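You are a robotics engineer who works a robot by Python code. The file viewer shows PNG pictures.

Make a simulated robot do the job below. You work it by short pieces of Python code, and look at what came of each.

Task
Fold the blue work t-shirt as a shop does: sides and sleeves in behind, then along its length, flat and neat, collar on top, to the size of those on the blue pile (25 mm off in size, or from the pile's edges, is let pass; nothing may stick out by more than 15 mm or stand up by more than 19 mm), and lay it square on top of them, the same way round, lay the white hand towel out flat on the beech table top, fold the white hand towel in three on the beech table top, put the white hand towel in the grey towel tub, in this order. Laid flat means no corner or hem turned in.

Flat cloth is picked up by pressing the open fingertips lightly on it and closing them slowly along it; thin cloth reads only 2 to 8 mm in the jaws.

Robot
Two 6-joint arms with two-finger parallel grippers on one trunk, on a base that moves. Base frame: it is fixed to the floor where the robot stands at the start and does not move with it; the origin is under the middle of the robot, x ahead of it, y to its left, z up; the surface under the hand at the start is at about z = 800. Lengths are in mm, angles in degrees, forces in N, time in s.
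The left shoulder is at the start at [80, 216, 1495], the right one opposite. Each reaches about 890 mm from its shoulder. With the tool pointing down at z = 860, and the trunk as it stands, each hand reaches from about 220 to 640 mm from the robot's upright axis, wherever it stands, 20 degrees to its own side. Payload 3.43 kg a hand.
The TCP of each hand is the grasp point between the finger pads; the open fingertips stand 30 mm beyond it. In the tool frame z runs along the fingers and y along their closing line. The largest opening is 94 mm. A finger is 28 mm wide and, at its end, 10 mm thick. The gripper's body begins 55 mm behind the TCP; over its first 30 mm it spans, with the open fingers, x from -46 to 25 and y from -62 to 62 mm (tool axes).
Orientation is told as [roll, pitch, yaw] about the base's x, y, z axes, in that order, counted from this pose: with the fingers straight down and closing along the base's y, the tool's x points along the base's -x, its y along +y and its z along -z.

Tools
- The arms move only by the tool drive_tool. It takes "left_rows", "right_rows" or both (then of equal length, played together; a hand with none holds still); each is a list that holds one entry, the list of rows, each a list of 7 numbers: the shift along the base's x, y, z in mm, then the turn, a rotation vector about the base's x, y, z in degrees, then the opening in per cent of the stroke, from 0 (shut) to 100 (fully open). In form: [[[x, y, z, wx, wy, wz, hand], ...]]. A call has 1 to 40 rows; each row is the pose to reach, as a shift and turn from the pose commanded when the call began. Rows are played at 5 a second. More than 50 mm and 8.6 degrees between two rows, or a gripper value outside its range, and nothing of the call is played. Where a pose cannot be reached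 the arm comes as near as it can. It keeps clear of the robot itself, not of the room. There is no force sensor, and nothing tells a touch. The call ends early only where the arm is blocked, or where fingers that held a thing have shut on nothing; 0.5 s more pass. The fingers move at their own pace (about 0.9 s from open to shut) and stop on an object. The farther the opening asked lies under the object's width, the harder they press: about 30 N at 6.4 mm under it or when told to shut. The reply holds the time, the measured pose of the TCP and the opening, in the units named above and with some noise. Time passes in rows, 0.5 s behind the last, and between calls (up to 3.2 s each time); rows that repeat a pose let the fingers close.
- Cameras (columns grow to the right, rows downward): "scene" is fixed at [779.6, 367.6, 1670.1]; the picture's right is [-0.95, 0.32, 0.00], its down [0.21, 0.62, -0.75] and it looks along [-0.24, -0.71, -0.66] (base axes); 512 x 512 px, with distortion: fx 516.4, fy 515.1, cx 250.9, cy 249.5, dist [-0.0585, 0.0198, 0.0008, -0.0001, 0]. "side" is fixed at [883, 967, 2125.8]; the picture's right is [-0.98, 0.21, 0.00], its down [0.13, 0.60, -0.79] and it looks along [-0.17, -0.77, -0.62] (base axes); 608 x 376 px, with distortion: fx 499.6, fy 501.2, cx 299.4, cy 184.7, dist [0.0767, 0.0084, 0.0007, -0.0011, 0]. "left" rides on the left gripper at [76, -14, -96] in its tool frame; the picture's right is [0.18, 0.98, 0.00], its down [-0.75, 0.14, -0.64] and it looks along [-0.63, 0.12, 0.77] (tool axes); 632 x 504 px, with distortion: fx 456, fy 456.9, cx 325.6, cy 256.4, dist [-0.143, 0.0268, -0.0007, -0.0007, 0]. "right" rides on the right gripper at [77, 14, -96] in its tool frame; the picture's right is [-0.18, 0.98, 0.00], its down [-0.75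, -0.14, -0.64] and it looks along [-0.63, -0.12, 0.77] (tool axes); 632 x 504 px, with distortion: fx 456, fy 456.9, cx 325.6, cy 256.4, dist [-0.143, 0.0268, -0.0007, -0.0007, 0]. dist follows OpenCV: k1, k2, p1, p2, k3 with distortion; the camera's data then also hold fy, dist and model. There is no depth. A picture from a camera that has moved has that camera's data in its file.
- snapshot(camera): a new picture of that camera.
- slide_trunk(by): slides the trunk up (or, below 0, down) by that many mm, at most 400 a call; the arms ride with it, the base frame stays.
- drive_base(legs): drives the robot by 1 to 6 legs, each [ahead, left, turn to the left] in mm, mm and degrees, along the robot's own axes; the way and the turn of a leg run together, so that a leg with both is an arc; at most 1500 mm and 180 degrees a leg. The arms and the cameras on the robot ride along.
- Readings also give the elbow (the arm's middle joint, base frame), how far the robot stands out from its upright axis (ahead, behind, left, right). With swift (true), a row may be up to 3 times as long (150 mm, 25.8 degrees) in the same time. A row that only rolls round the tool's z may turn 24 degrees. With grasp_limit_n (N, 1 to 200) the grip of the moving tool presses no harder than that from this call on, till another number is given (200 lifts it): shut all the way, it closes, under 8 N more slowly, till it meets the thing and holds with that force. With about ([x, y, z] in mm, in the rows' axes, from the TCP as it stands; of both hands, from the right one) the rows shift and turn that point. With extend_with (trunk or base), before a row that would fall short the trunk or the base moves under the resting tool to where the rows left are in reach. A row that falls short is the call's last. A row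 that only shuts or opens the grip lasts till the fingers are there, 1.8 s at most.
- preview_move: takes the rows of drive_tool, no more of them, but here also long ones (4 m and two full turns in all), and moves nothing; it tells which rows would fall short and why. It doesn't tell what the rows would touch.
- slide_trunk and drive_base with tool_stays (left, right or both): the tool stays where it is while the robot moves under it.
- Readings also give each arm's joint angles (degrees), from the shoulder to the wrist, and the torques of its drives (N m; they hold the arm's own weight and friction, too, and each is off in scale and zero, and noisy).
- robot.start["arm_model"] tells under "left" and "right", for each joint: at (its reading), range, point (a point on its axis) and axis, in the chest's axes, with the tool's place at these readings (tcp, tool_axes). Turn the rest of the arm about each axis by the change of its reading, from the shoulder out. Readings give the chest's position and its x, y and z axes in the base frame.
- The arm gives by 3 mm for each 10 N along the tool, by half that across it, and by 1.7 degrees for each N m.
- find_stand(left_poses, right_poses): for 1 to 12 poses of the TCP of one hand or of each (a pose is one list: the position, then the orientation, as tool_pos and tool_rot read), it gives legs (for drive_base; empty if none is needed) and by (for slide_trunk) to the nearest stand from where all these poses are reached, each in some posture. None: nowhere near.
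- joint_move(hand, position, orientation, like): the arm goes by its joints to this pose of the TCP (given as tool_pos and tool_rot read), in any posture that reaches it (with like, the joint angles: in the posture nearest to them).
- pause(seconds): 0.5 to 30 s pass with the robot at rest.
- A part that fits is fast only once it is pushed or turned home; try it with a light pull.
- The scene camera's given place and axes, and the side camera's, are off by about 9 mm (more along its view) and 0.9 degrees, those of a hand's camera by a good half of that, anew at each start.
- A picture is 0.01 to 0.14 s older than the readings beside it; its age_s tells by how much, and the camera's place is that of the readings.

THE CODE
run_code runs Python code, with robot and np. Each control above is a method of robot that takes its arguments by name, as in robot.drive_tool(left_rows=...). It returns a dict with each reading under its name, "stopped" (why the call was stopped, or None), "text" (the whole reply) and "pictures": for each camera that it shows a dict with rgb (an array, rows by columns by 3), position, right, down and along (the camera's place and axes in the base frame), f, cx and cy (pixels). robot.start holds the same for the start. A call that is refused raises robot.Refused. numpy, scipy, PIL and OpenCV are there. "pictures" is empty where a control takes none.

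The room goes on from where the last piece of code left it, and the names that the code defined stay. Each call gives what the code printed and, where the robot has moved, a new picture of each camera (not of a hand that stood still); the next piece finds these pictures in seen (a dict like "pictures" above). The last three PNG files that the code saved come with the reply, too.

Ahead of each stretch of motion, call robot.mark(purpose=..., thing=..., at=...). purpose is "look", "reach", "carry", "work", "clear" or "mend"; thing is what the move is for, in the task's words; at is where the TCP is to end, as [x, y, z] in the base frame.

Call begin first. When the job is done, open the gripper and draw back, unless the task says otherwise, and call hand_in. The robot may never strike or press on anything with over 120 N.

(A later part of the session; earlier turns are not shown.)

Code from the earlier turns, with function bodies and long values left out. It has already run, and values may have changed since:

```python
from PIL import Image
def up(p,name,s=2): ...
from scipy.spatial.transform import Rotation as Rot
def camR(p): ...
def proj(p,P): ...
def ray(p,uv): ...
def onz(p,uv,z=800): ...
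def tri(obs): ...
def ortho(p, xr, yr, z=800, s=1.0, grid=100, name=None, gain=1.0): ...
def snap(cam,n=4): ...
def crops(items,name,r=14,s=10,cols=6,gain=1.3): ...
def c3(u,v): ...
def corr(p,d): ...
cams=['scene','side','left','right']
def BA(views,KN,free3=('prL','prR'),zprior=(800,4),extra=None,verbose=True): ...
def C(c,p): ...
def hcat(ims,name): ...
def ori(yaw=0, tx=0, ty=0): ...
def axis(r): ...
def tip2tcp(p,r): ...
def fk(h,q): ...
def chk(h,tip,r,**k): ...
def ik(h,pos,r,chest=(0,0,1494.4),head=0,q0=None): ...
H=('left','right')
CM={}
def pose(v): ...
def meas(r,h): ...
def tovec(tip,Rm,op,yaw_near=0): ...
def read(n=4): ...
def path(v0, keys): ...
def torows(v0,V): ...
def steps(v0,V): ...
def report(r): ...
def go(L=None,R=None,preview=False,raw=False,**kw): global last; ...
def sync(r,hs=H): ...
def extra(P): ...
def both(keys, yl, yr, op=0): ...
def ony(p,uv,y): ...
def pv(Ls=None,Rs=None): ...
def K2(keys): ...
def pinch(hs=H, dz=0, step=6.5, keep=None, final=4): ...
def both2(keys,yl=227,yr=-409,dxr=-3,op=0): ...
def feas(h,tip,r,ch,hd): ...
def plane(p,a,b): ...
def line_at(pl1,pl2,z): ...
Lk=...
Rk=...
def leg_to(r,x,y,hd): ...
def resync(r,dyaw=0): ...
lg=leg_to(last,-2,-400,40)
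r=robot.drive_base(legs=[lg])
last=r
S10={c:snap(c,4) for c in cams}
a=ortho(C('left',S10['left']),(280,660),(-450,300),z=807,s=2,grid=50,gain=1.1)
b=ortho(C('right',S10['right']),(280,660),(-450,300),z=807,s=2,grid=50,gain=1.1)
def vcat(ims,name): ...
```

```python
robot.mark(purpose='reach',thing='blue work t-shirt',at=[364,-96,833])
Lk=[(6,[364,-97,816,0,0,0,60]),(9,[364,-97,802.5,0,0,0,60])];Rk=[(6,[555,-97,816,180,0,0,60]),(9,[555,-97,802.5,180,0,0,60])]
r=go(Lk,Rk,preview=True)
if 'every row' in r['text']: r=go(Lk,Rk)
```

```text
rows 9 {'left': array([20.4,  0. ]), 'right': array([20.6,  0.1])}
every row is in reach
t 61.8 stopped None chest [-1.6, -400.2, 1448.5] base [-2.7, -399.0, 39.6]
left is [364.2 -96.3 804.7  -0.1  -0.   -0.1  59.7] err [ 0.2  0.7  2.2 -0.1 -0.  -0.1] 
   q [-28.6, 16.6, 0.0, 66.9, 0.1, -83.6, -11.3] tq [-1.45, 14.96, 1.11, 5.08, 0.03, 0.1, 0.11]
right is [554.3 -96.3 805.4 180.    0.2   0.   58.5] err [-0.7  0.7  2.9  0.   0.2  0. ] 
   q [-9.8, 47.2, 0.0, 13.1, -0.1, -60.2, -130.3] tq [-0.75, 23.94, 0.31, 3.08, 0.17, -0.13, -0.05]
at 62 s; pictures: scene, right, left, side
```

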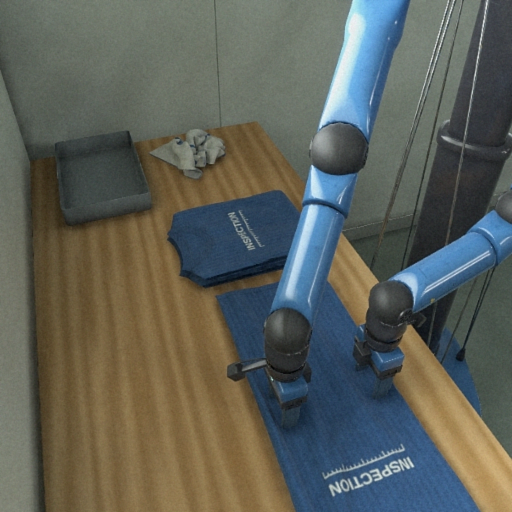

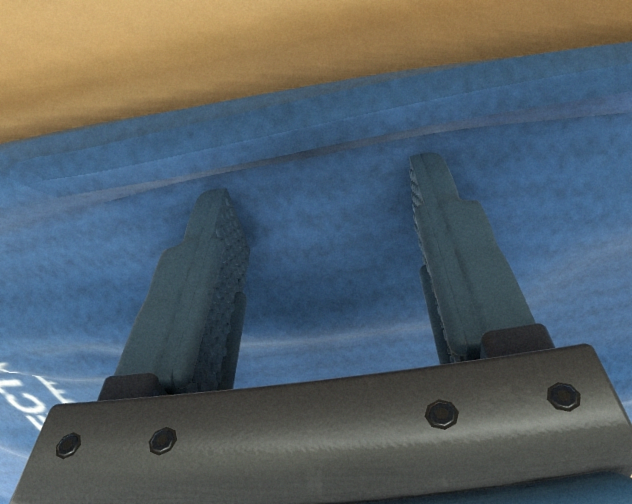

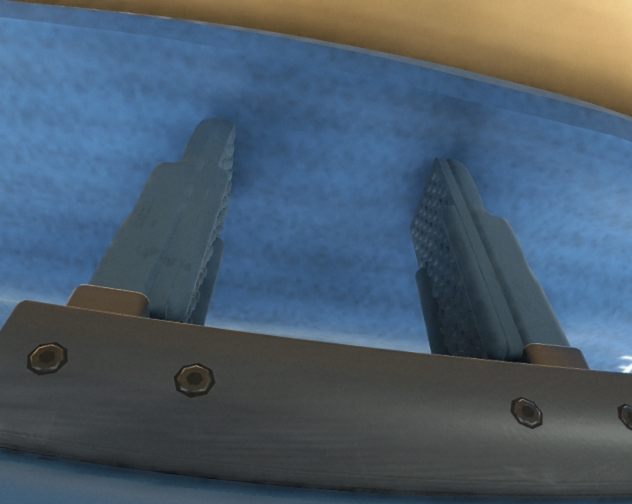

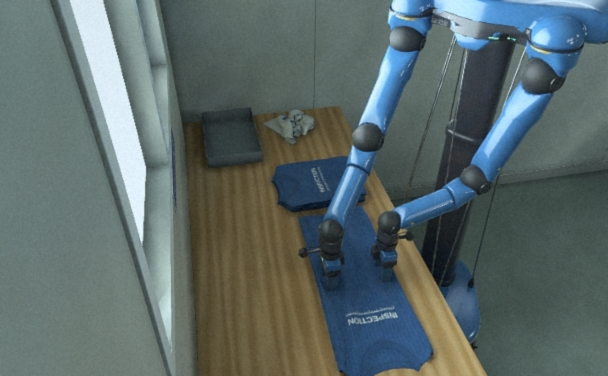

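```python
robot.mark(purpose='work',thing='blue work t-shirt',at=[364,-96,834])
r=pinch(step=6.5)
S11={c:snap(c,3) for c in cams}
ortho(C('scene',S11['scene']),(280,660),(-500,300),z=807,s=2,grid=50,gain=1.6,name='b.png')
```

```text
t 71.6 stopped None chest [-2.1, -400.2, 1449.4] base [-2.7, -398.9, 39.6]
left is [364.2 -95.9 805.1  -0.1   0.3   0.1   8.2] err [ 0.2  1.1  2.6 -0.1  0.3  0.1] 
   q [-28.7, 16.5, 0.0, 67.0, -0.1, -83.2, -11.2] tq [-1.89, 14.78, 1.04, 5.14, 0.16, -0.03, 0.1]
right is [554.4 -96.  806.2 180.    0.1   0.4   7.1] err [-0.6  1.   3.7  0.   0.1  0.4] 
   q [-9.6, 47.5, 0.0, 12.4, 0.2, -59.6, -130.6] tq [-0.45, 23.02, 0.33, 3.14, -0.08, 0.11, -0.13]
at 72 s; pictures: scene, right, left, side, b.png
```

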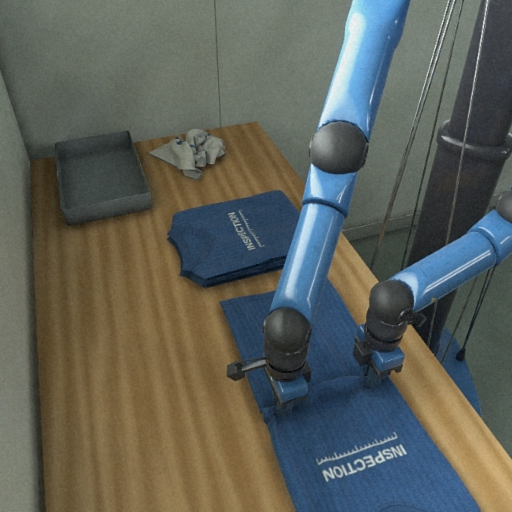

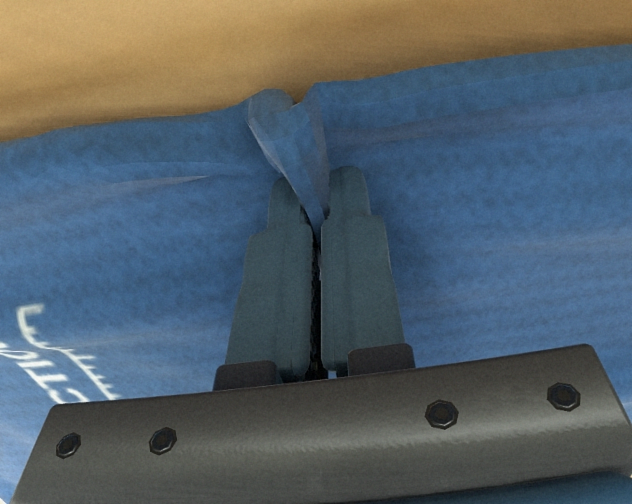

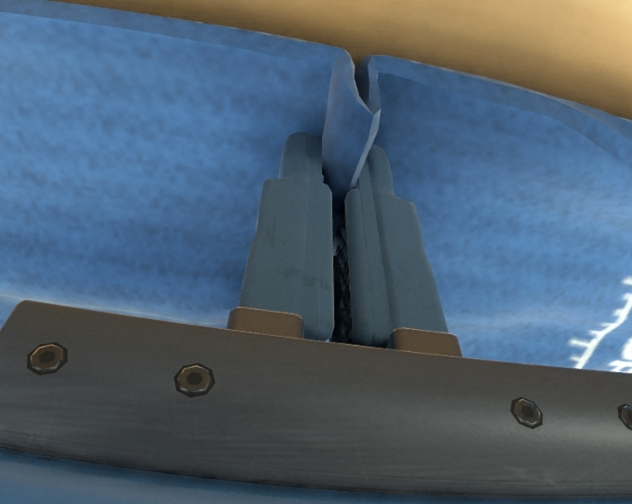

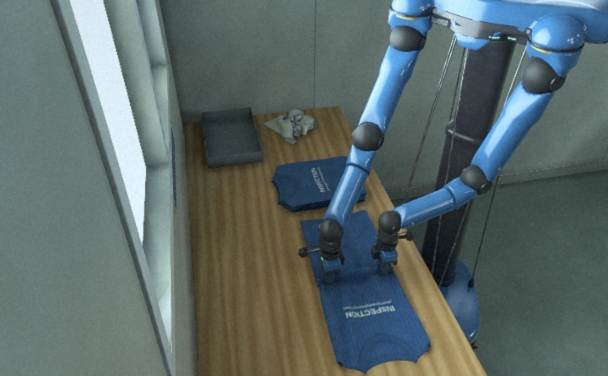

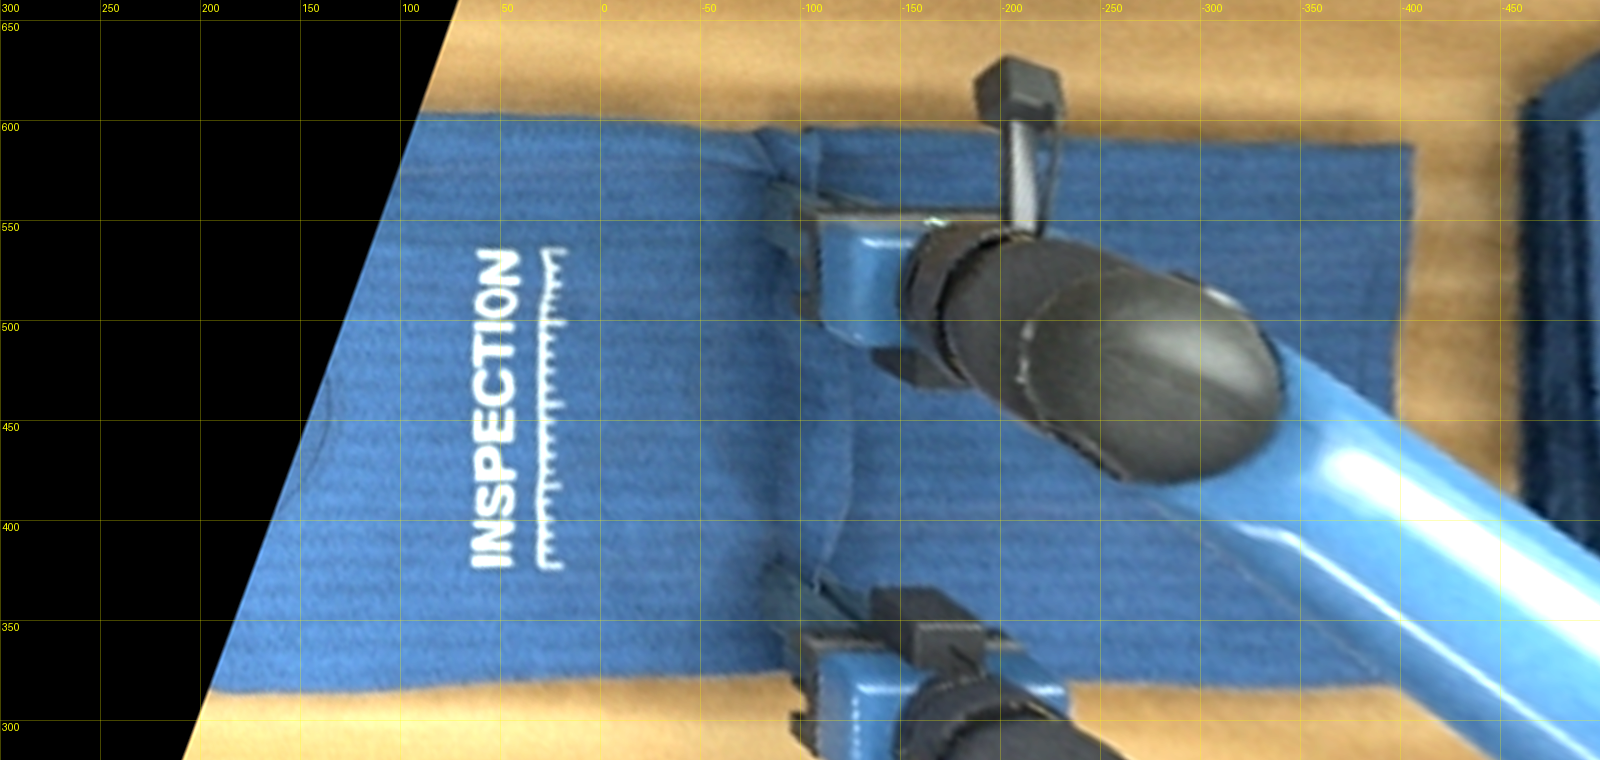

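```python
ks=[(4,-78,855,4),(8,-22,950,22),(12,45,1045,38),(16,88,1125,50),(22,100,1200,56)]
Lk=[(n,[362,y,z,0,0,t,0]) for n,y,z,t in ks];Rk=[(n,[556,y,z,180,0,t,0]) for n,y,z,t in ks]
r=go(Lk,Rk,preview=True)
if 'every row' in r['text']:
    robot.mark(purpose='work',thing='blue work t-shirt',at=[362,75,1217])
    r=go(Lk,Rk)
    S12={c:snap(c,3) for c in cams}; up(S12['scene'],'a.png',2); up(S12['side'],'b.png',2)
```

```text
rows 22 {'left': array([28.5,  5.4]), 'right': array([28.5,  5.4])}
every row is in reach
t 76.9 stopped None chest [-0.5, -399.2, 1448.7] base [-2.7, -398.9, 39.6]
left is [ 361.4  101.4 1199.9   -0.     0.2   55.8    7.8] err [-0.6  1.4 -0.1 -0.   0.2 -0.2] 
   q [-28.3, 26.0, 0.0, 107.8, -57.2, -105.5, -42.7] tq [-1.51, 18.69, 1.11, 6.05, -0.74, 0.61, 0.06]
right is [ 554.6  101.1 1201.1  180.1   -0.1   55.9    6.6] err [-1.4  1.1  1.1  0.1 -0.1 -0.1] 
   q [-9.9, 40.1, 0.0, 82.0, 33.5, -76.3, -124.3] tq [-0.77, 27.69, 0.45, 6.15, 0.77, 0.84, -0.08]
at 78 s; pictures: scene, right, left, side, a.png, b.png
```

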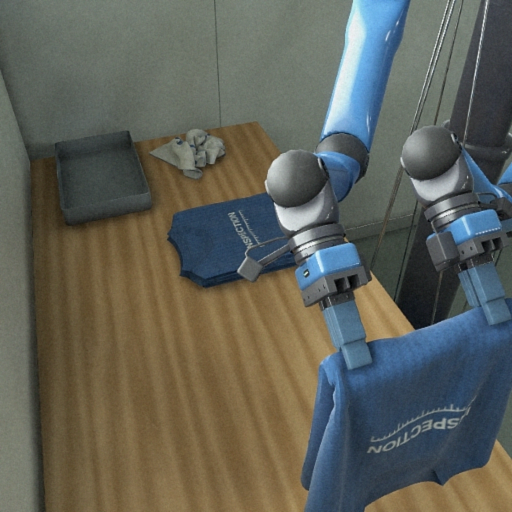

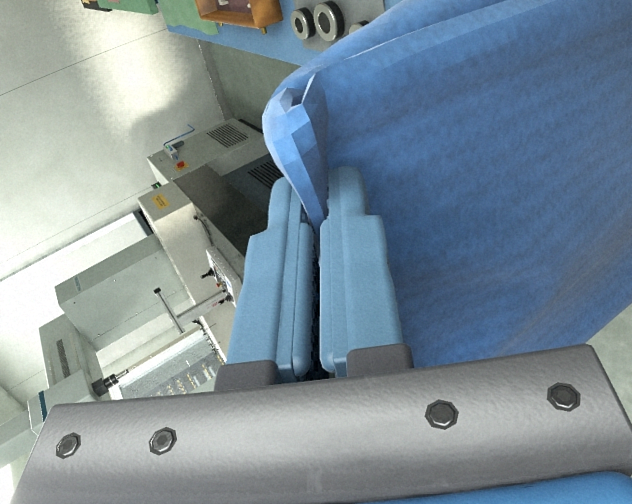

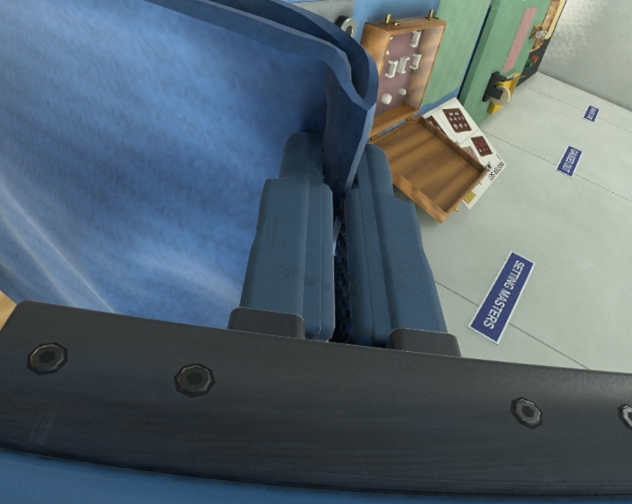

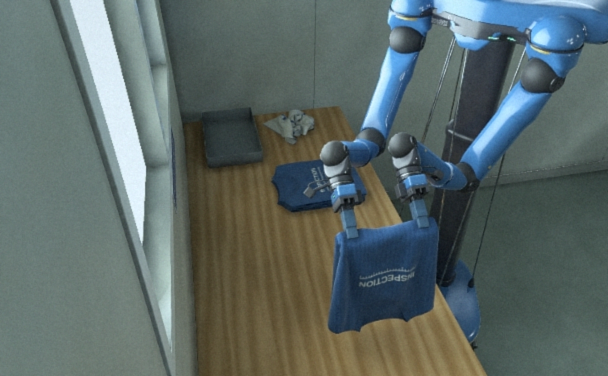

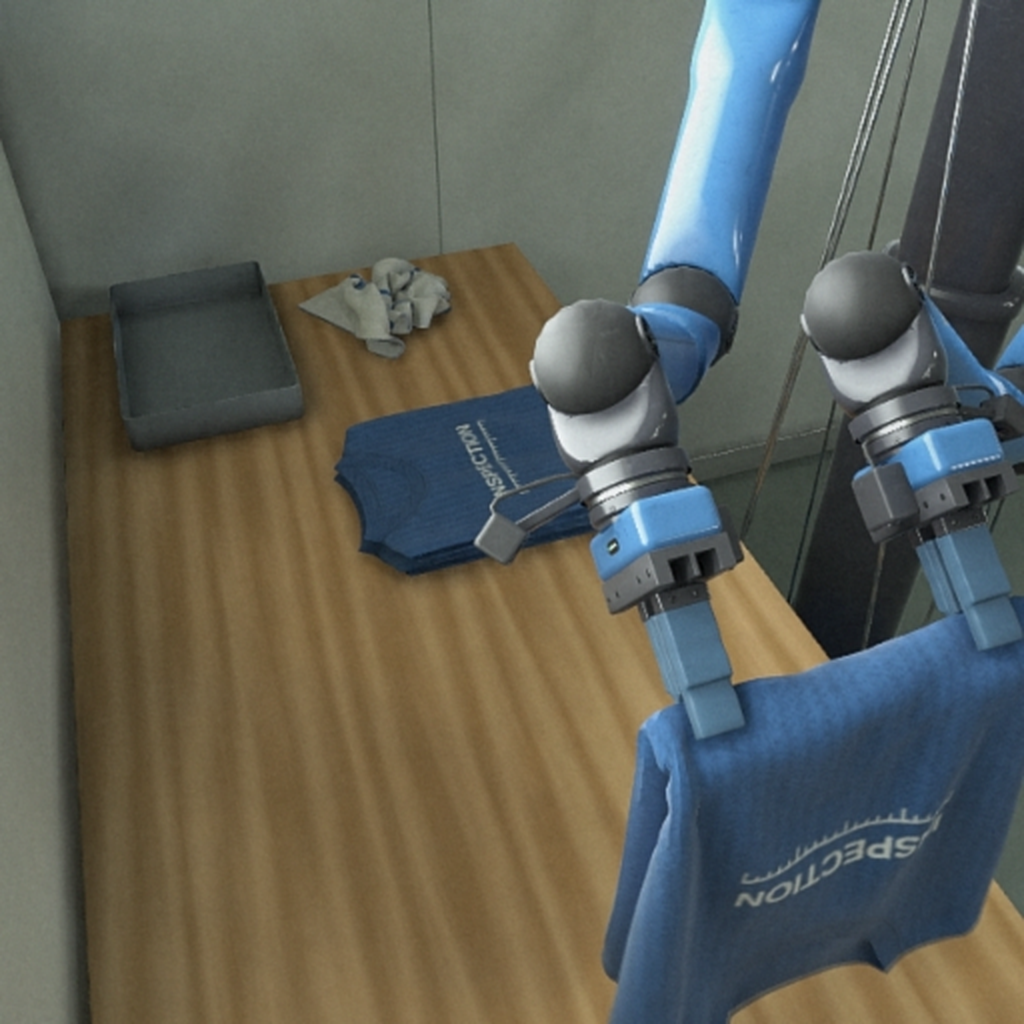

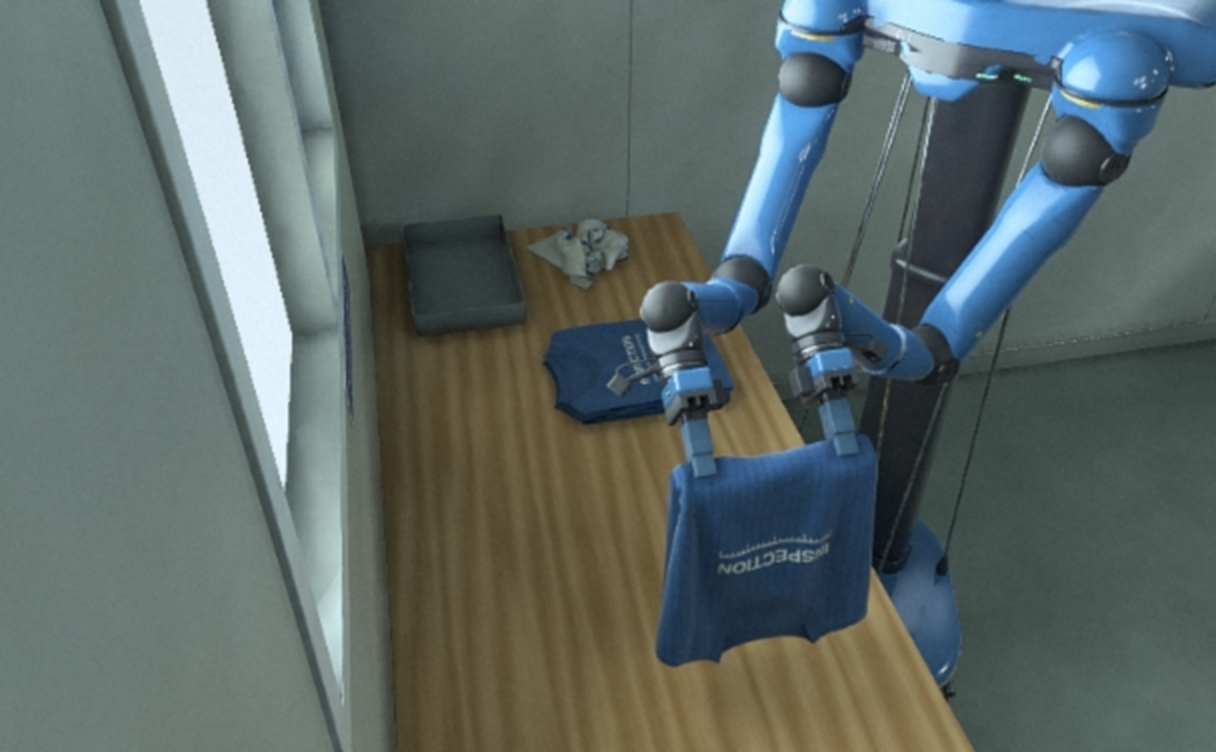

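```python
def pair(v,half=97,op=0):
    # v: x,y,z,psi,tilt ; returns left,right 7-vectors
    x,y,z,ps,t=v[:5]; c,s=np.cos(np.radians(ps)),np.sin(np.radians(ps)); o=v[6] if len(v)>6 else op
    return [x-half*c,y-half*s,z,ps,-t*s,t*c,o],[x+half*c,y+half*s,z,180+ps,-t*s,t*c,o]
def gopair(v0,keys,**k):
    V=path(np.r_[v0,0,0][:7] if len(v0)==5 else np.array(v0,float),[(n,np.r_[v,0,0][:7] if len(v)==5 else np.array(v,float)) for n,v in keys]); P2=[pair(v) for v in V]
    return go([p[0] for p in P2],[p[1] for p in P2],raw=True,**k)
v0=[459,100,1200,0,56]; keys=[(14,[524,35,1200,-50.4,48])]
r=gopair(v0,keys,preview=True)
if 'every row' in r['text']:
    robot.mark(purpose='carry',thing='blue work t-shirt',at=[660,-510,1220])
    r=gopair(v0,keys)
    lg=leg_to(last,-2,-606,0); print(lg)
    r=robot.drive_base(legs=[lg]); print(r['text']); resync(r,-40); last=r
```

```text
rows 14 {'left': array([10. ,  5.4]), 'right': array([14.3,  5.4])}
every row is in reach
t 81.4 stopped None chest [-0.7, -399.3, 1448.7] base [-2.7, -398.9, 39.6]
left is [ 461.2  111.3 1199.7  -50.2   36.9   30.7    7.7] err [-0.9  1.5 -0.3  0.2 -0.1  0.1] 
   q [-15.6, 28.1, 0.0, 109.8, -11.6, -91.0, -79.6] tq [-1.35, 20.57, 1.16, 6.09, -0.1, 0.89, 0.08]
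right is [ 584.2  -38.6 1201.2  129.7   36.9   30.4    6.6] err [-1.7  1.2  1.2  0.1 -0.1 -0.2] 
   q [-15.6, 28.2, 0.0, 110.2, -11.8, -91.6, -79.7] tq [-0.76, 22.62, 0.28, 5.42, -0.36, 0.76, -0.08]
[-70.89671182634396, -199.03139829737157, -39.6]
clock: 84.0
left_tool_pos: [658.5, -505.2, 1219.0]
left_tool_rot: [47.9, 0.0, -90.1]
left_grip_width: 7.7
left_joint angles: [-15.5, 28.0, 0.0, 110.0, -11.3, -91.0, -80.0]
left_joint torques: [-1.88, 19.76, 1.16, 6.52, -0.04, 0.89, 0.0]
left_elbow: [274.0, -444.0, 1146.0]
right_tool_pos: [658.2, -699.6, 1221.6]
right_tool_rot: [-48.0, 0.1, 90.1]
right_grip_width: 6.5
right_joint angles: [-15.5, 28.0, 0.0, 110.4, -11.6, -91.4, -79.7]
right_joint torques: [-0.37, 22.68, 0.29, 4.95, -0.48, 0.77, 0.02]
right_elbow: [275.0, -767.0, 1146.0]
trunk travel left (down, up): [-780.0, 60.0]
robot x, y, heading: [3.2, -609.6, 0.1]
stands out: [690.0, 390.0, 380.0, 370.0]
chest position: [0.2, -603.5, 1448.7]
chest axes: [[1.0, 0.0032, -0.001], [-0.0032, 1.0, -0.0019], [0.001, 0.0019, 1.0]]
{'left': array([ 680.8, -505.2, 1198.9,  -90.1,   47.9,   -0.1,    0. ]), 'right': array([ 680.5, -699.6, 1201.5,   90.1,   48. ,    0. ,    0. ])}
at 84 s; pictures: scene, right, left, side
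```

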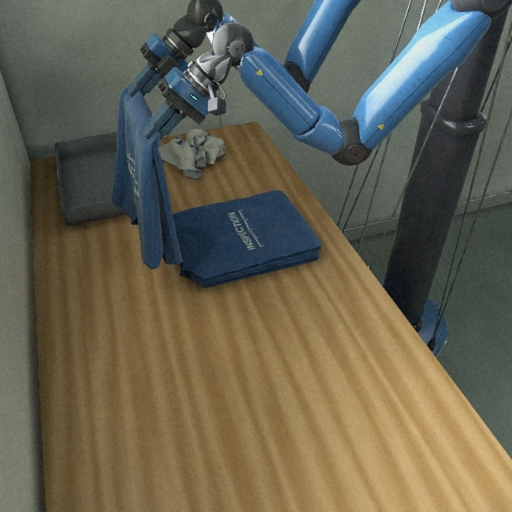

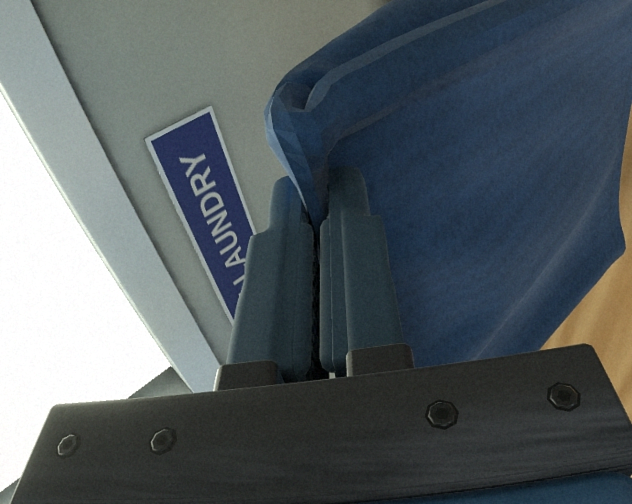

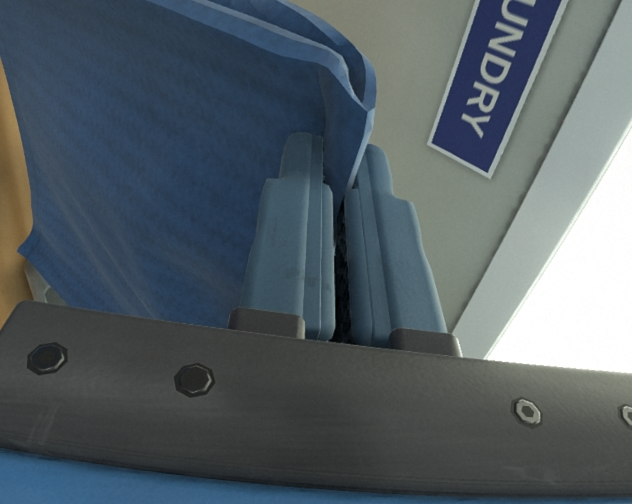

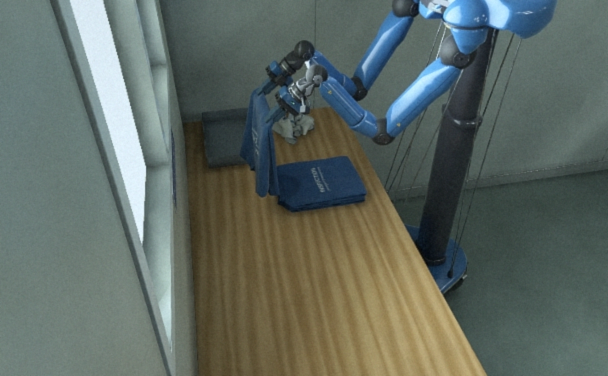

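```python
r=robot.pause(seconds=0.5); resync(r); last=r; print(r['chest position'],r['chest axes'])
S13={c:snap(c,5) for c in cams}
def zoom(p,box,s,gain=1.5):
    im=Image.fromarray(np.clip(p['rgb']*gain,0,255).astype(np.uint8)).crop(box); return im.resize((im.width*s,im.height*s),Image.LANCZOS)
hcat([zoom(S13['scene'],(90,60,240,300),5,1.8),zoom(S13['side'],(220,70,320,220),8,1.8)],'a.png')
hcat([zoom(S13['left'],(0,0,400,340),2,1.3),zoom(S13['right'],(232,0,632,380),2,1.8)],'b.png')
```

```text
{'left': array([ 680.2, -507.8, 1199.6,  -90.2,   47.9,   -0.1,    0. ]), 'right': array([ 679.9, -702.2, 1201.8,   90.1,   48.1,    0.1,    0. ])}
[-0.5, -606.5, 1448.7] [[1.0, 0.0033, -0.0004], [-0.0033, 1.0, 0.0], [0.0004, 0.0, 1.0]]
at 87 s; pictures: scene, side, a.png, b.png
```

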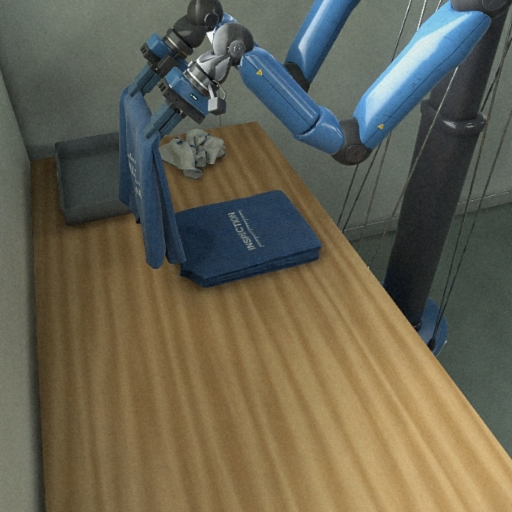

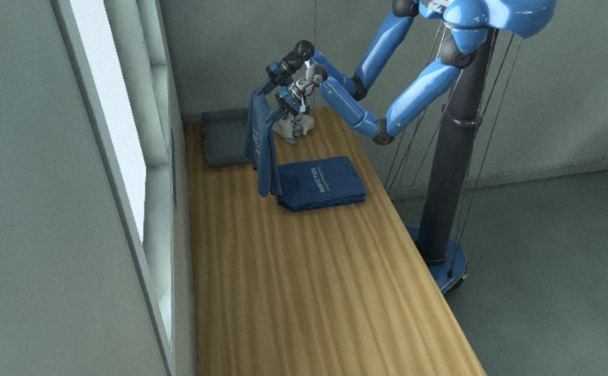

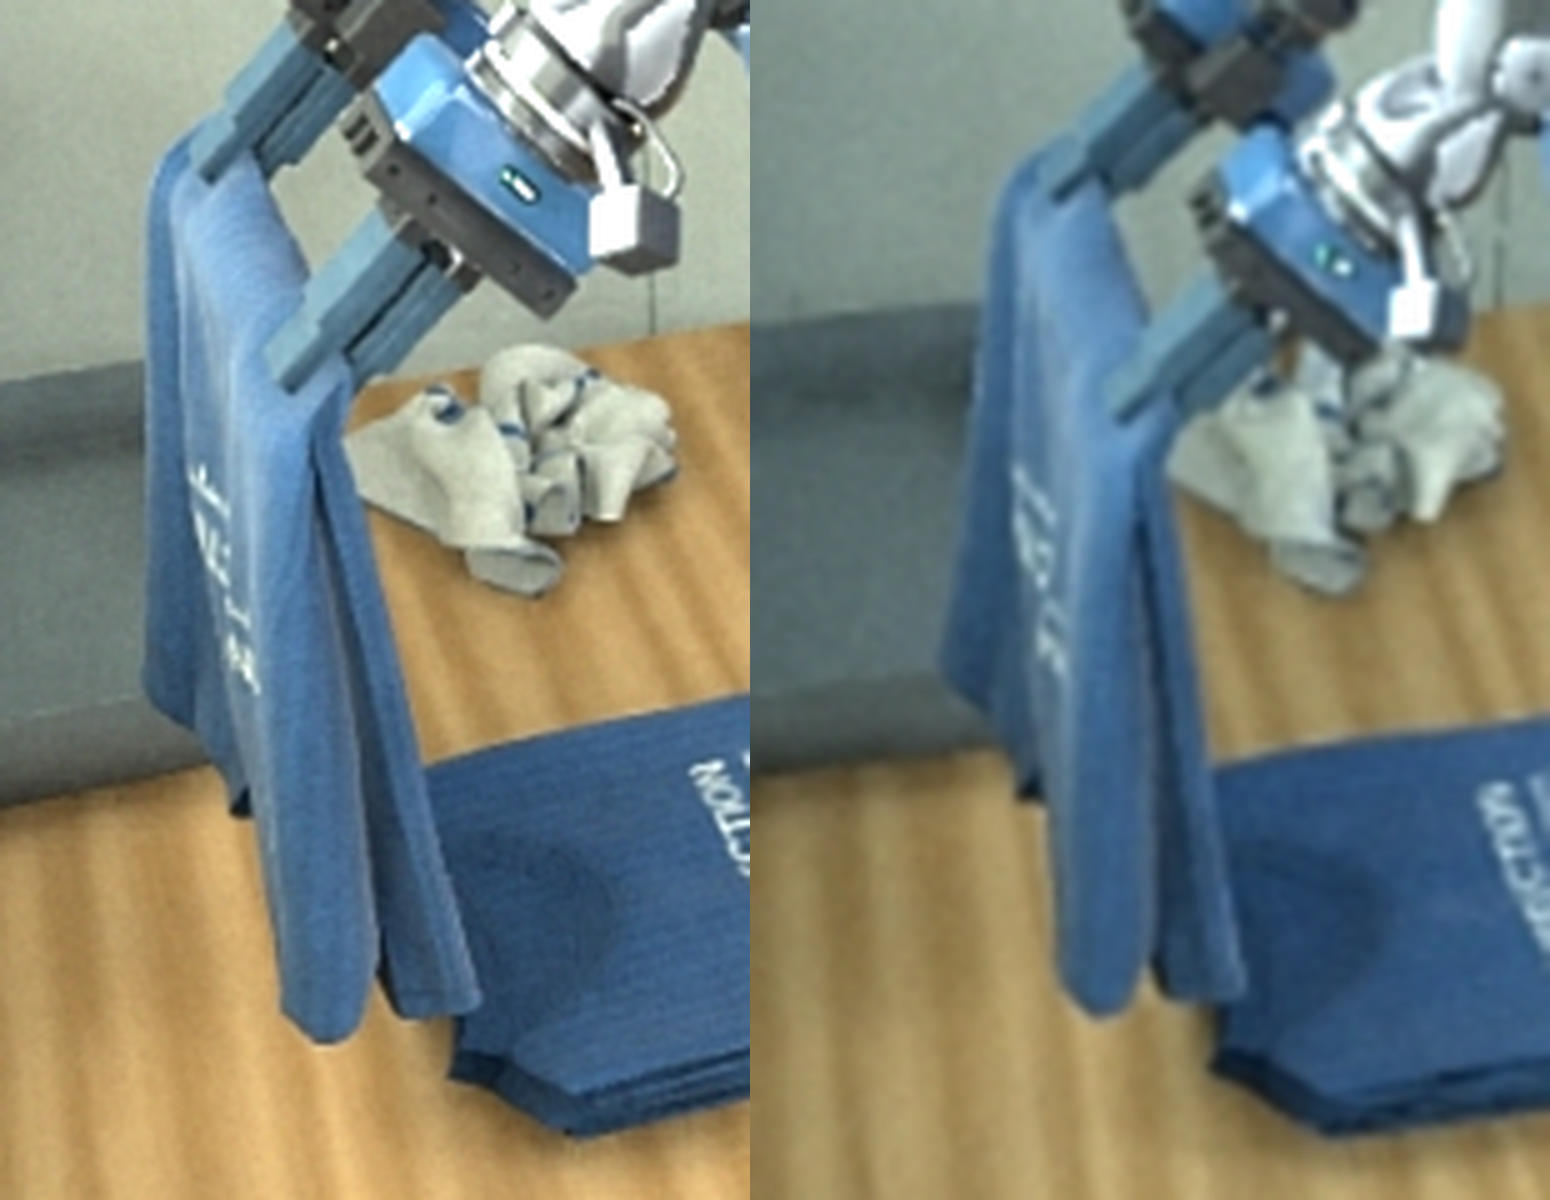

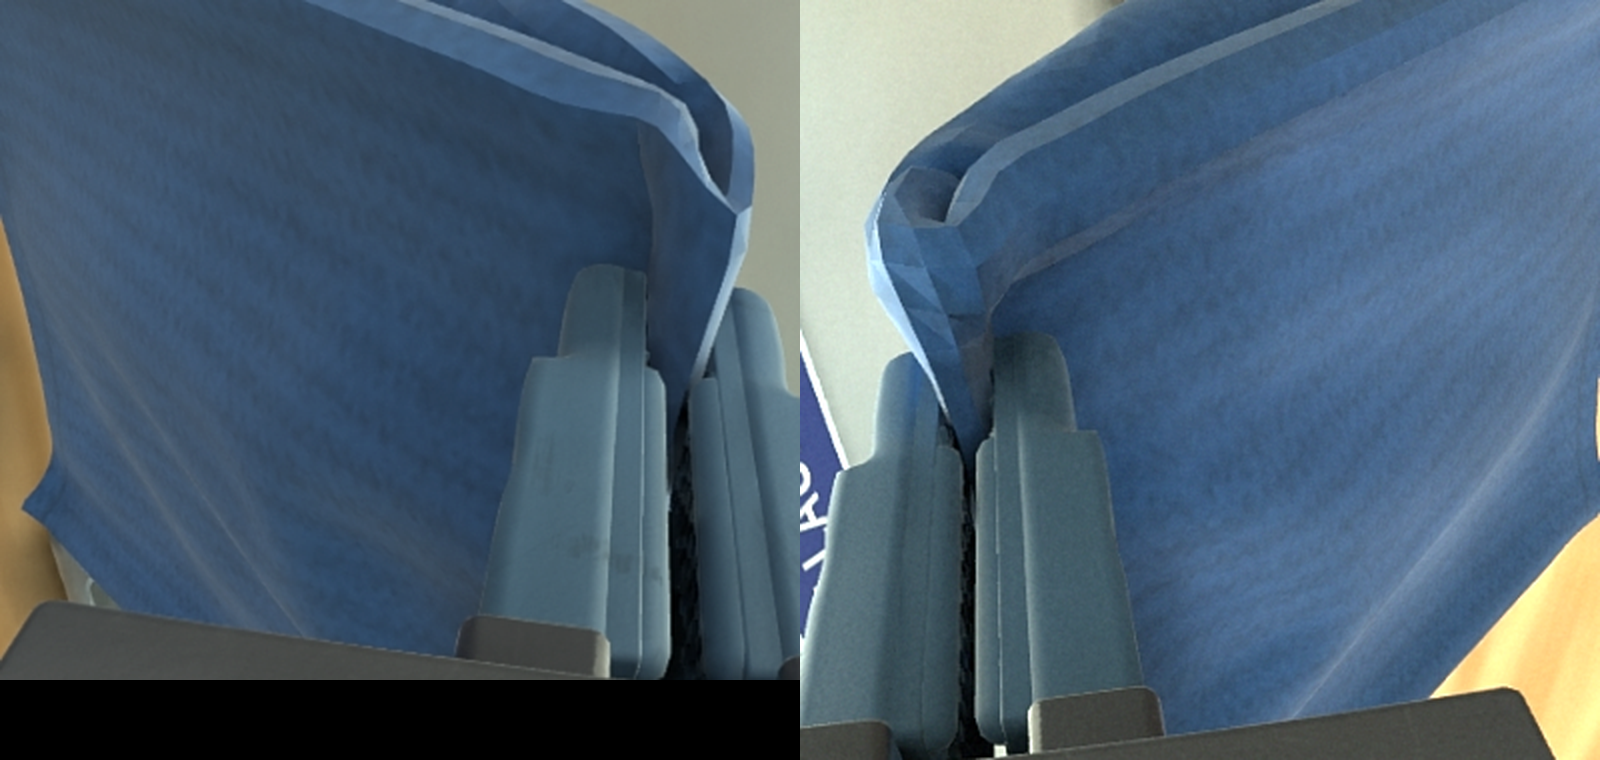

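```python
pc=C('scene',S13['scene']); ps=C('side',S13['side'])
print('hem L corner',tri([(pc,(185.5,260.3)),(ps,(220+(1247-750)/8-.5,70+995/8-.5))]),ony(pc,[(185.5,260.3)],-475))
print('shoulder L',tri([(pc,(154.5,268.3)),(ps,(220+(1100-750)/8-.5,70+1020/8-.5))]),ony(pc,[(154.5,268.3)],-470))
print('shoulder R',tri([(pc,(90+147/5-.5,60+688/5-.5)),(ps,(220+(943-750)/8-.5,70+668/8-.5))]))
print('neck R',tri([(pc,(90+232/5-.5,60+815/5-.5)),(ps,(220+(1018-750)/8-.5,70+800/8-.5))]))
print('hem R from left cam',ony(C('left',S13['left']),[(11,254)],-740))
for x,z,t in [(318,850,20),(318,850,30),(318,850,40),(300,870,40),(285,890,35)]:
    l,r_=pair([x,-607,z,-90,t]); print(x,z,t,pv([l],[r_])[:150])
```

```text
hem L corner (array([ 642. , -477.2,  891.4]), [array([ 0.3, -0. ]), array([-0.2, -0. ])]) [[ 643.  -475.   893.6]]
shoulder L (array([ 715.3, -460.4,  903.7]), [array([0.4, 0.2]), array([-0.3, -0.2])]) [[ 715.3 -470.   895.7]]
shoulder R (array([ 752.1, -738.6,  918.5]), [array([-0.1,  0.3]), array([ 0. , -0.2])])
neck R (array([ 725.3, -670.4,  879. ]), [array([0.1, 0.2]), array([-0.1, -0.2])])
hem R from left cam [[ 641.4 -740.   888.1]]
318 850 20 every row is in reach
318 850 30 every row is in reach
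318 850 40 every row is in reach
300 870 40 every row is in reach
285 890 35 every row is in reach
at 87 s; pictures: scene, side
```

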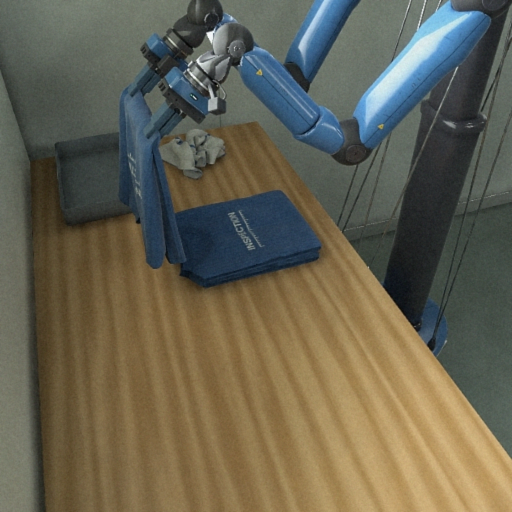

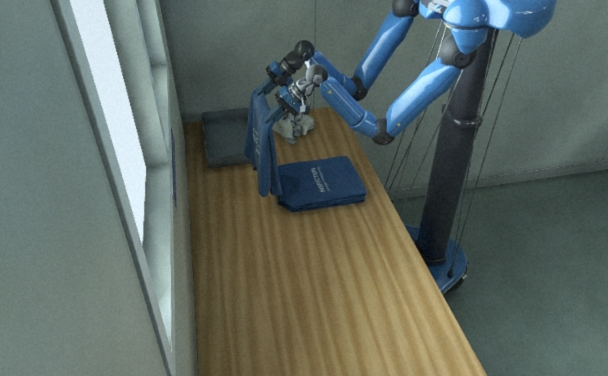

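```python
v0=[680,-605,1200.7,-90,48]
keys=[(5,[668,-603,1156,-89,47]),(9,[622,-603,1131,-88.7,46]),(15,[530,-605,1075,-88.7,44])]
r=gopair(v0,keys,preview=True)
if 'every row' in r['text']:
    robot.mark(purpose='carry',thing='blue work t-shirt',at=[294,-512,871])
    r=gopair(v0,keys)
    S14={c:snap(c,4) for c in cams}
    hcat([zoom(S14['scene'],(130,100,330,300),5,1.8),zoom(S14['side'],(250,90,380,220),7,1.8)],'a.png')
```

```text
rows 15 {'left': array([23.6,  0.4]), 'right': array([23.6,  0.4])}
every row is in reach
t 90.5 stopped None chest [-0.4, -606.5, 1448.7] base [3.2, -610.0, 0.1]
left is [ 528.  -508.1 1074.9  -88.7   44.     1.2    7.7] err [ 0.2 -0.1 -0.1  0.  -0.   0.2] 
   q [-23.3, -0.6, 0.0, 126.9, -16.9, -85.3, -70.6] tq [-1.47, 12.08, 1.17, 6.7, -0.25, 0.6, 0.04]
right is [ 532.4 -701.6 1074.9   91.2   44.1    0.8    6.5] err [ 0.2  0.4 -0.1 -0.1  0.1 -0.2] 
   q [-21.9, -0.5, 0.0, 126.8, -14.5, -84.3, -73.3] tq [-0.2, 12.21, 0.54, 5.5, -0.32, 0.61, -0.08]
at 91 s; pictures: scene, right, left, side, a.png
```

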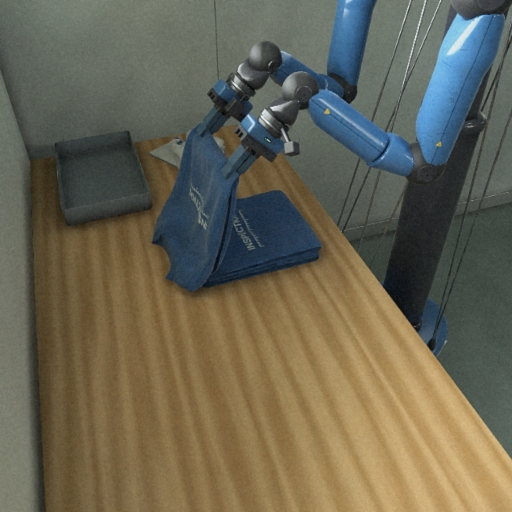

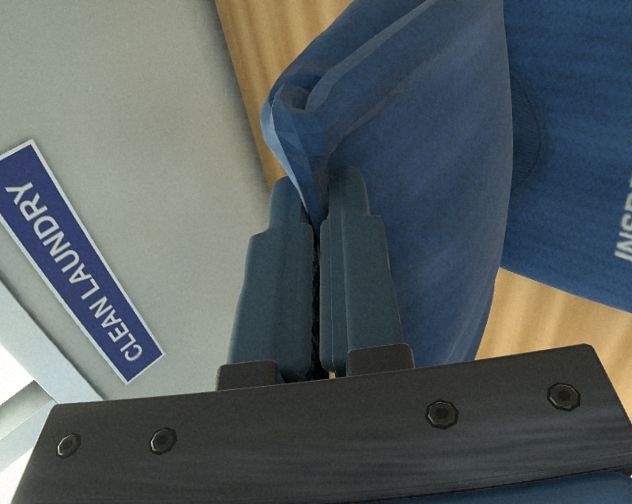

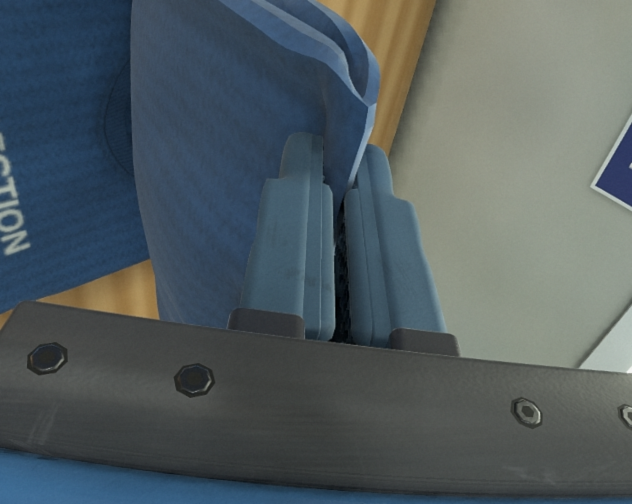

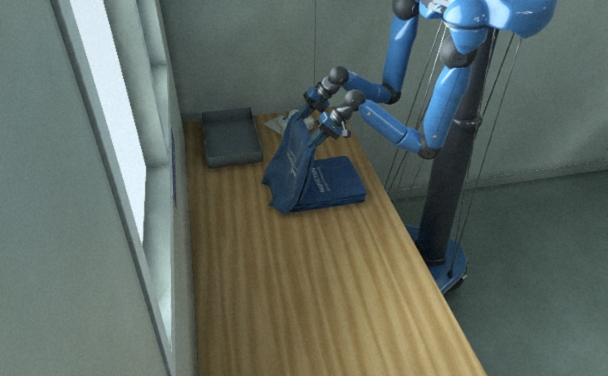

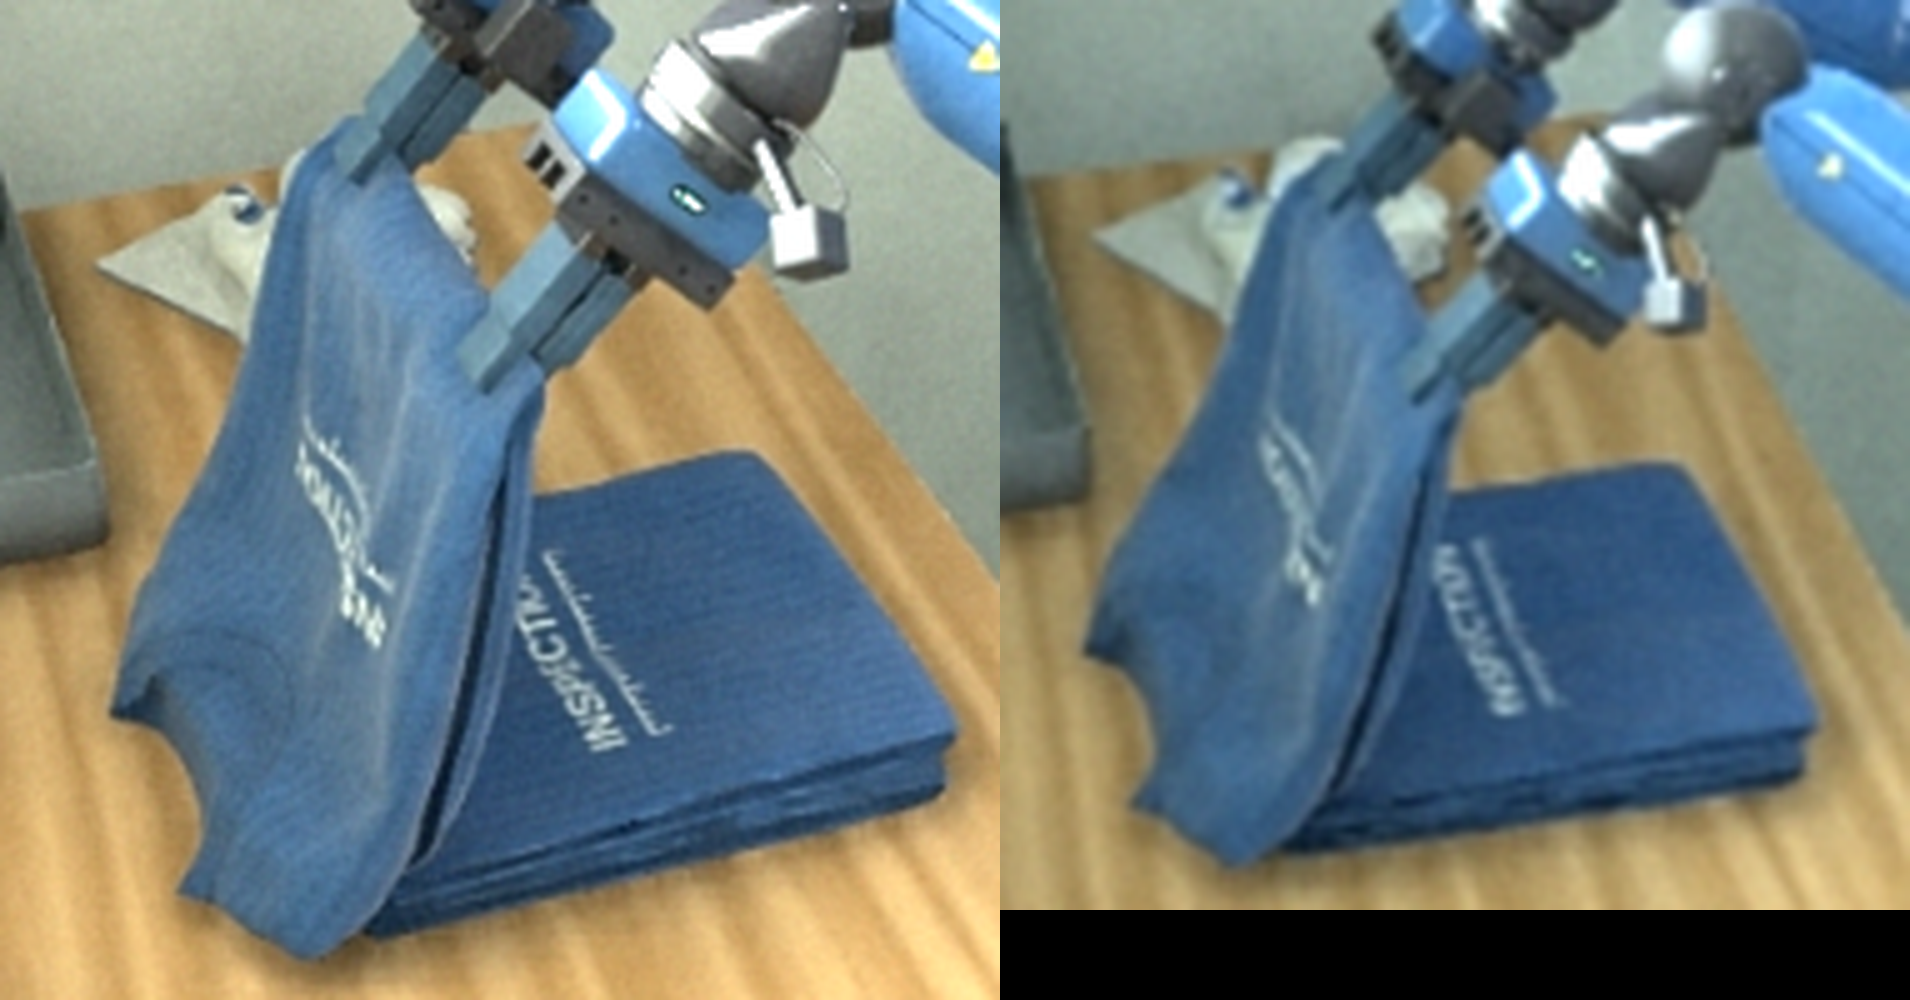

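```python
pc=C('scene',S14['scene']); ps=C('side',S14['side'])
def zc(u,v): return (130+(u+.5)/5-.5,100+(v+.5)/5-.5)
def zs(u,v): return (250+(u-1000+.5)/7-.5,90+(v+.5)/7-.5)
for n,a,b in [('neckL',(178,893),(1131,803)),('neckR',(111,714),(1084,653)),('shL',(313,961),(1238,868))]:
    print(n,tri([(pc,zc(*a)),(ps,zs(*b))]),onz(pc,[zc(*a)],815))
hcat([ortho(pc,(450,760),(-820,-400),z=820,s=2,grid=50,gain=1.7),ortho(ps,(450,760),(-820,-400),z=820,s=2,grid=50,gain=1.7)],'a.png')
```

```text
neckL (array([ 691.5, -504.3,  824.8]), [array([0.1, 0. ]), array([-0.1, -0.1])]) [[ 690.7 -514.7  815. ]]
neckR (array([ 693.8, -673.3,  801.2]), [array([0.2, 0.2]), array([-0.2, -0.2])]) [[ 695.6 -657.7  815. ]]
shL (array([ 640.8, -447.9,  815.9]), [array([-0.1,  0. ]), array([ 0., -0.])]) [[ 640.4 -448.7  815. ]]
at 91 s; pictures: a.png
```

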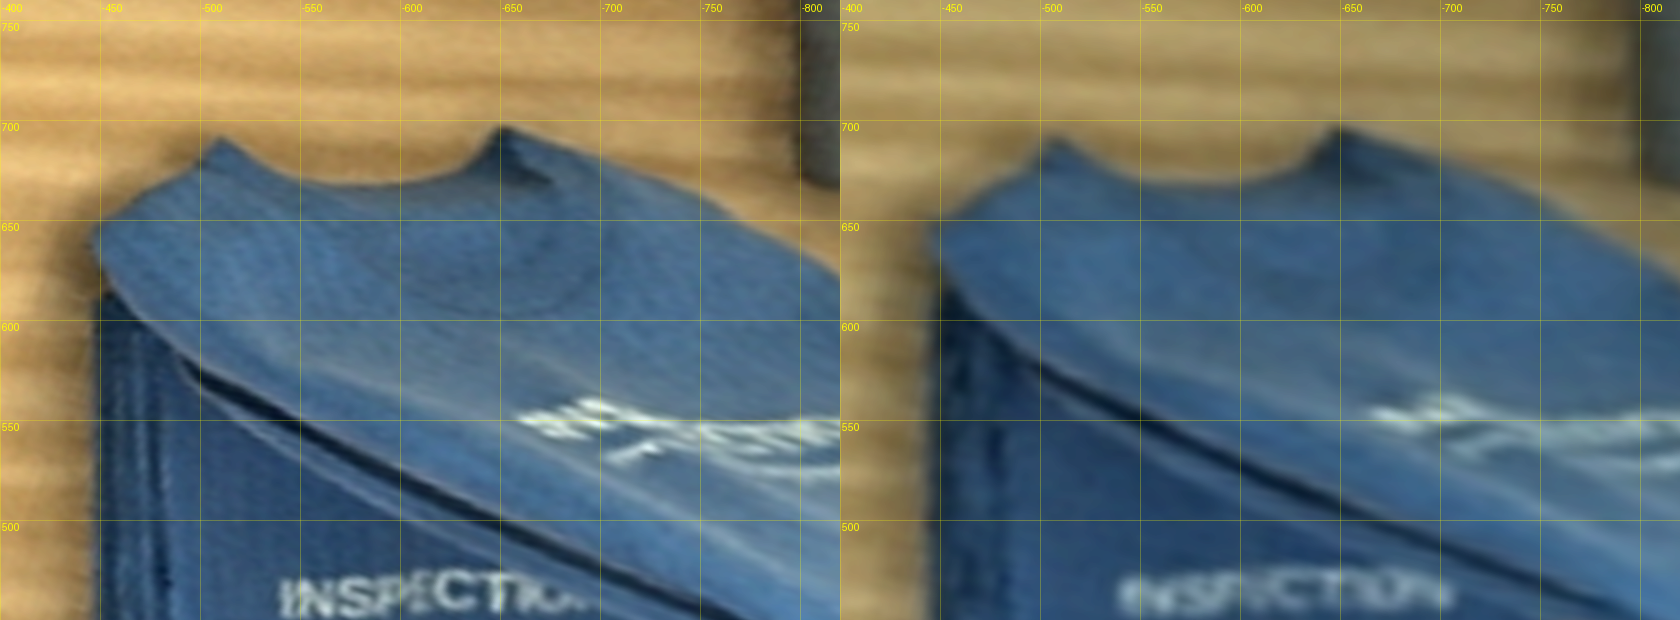

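```python
v0=[530,-605,1075,-88.7,44]
keys=[(6,[440,-610,988,-89.6,43]),(12,[358,-611,888,-89.8,41]),(18,[315,-610,848,-89.8,40])]
r=gopair(v0,keys,preview=True)
if 'every row' in r['text']:
    robot.mark(purpose='carry',thing='blue work t-shirt',at=[296,-513,871])
    r=gopair(v0,keys)
    S15={c:snap(c,4) for c in cams}
    hcat([zoom(S15['scene'],(140,130,360,310),5,1.8),zoom(S15['side'],(260,120,390,230),6,1.8)],'a.png')
    hcat([ortho(C(c,S15[c]),(240,720),(-820,-400),z=845,s=2,grid=50,gain=1.7) for c in ('scene','side')],'b.png')
```

```text
rows 18 {'left': array([27. ,  0.4]), 'right': array([27.4,  0.4])}
every row is in reach
t 94.8 stopped None chest [-0.6, -606.4, 1448.8] base [3.3, -610.0, 0.1]
left is [ 315.6 -513.3  849.5  -89.7   40.6    0.1    8.7] err [ 1.  -0.3  1.5  0.1  0.6 -0. ] 
   q [-55.9, -31.3, 0.0, 111.2, -38.3, -60.5, -20.4] tq [-2.41, -0.71, 1.01, 4.83, 0.41, -0.18, 0.13]
right is [ 316.8 -706.1  850.6   90.4   40.7    0.2    7.1] err [1.4 0.9 2.6 0.2 0.7 0.1] 
   q [-53.9, -32.5, 0.0, 111.9, -38.0, -58.8, -22.1] tq [-1.39, -3.63, 0.42, 3.01, 0.9, -0.29, -0.04]
at 95 s; pictures: scene, right, left, side, a.png, b.png
```

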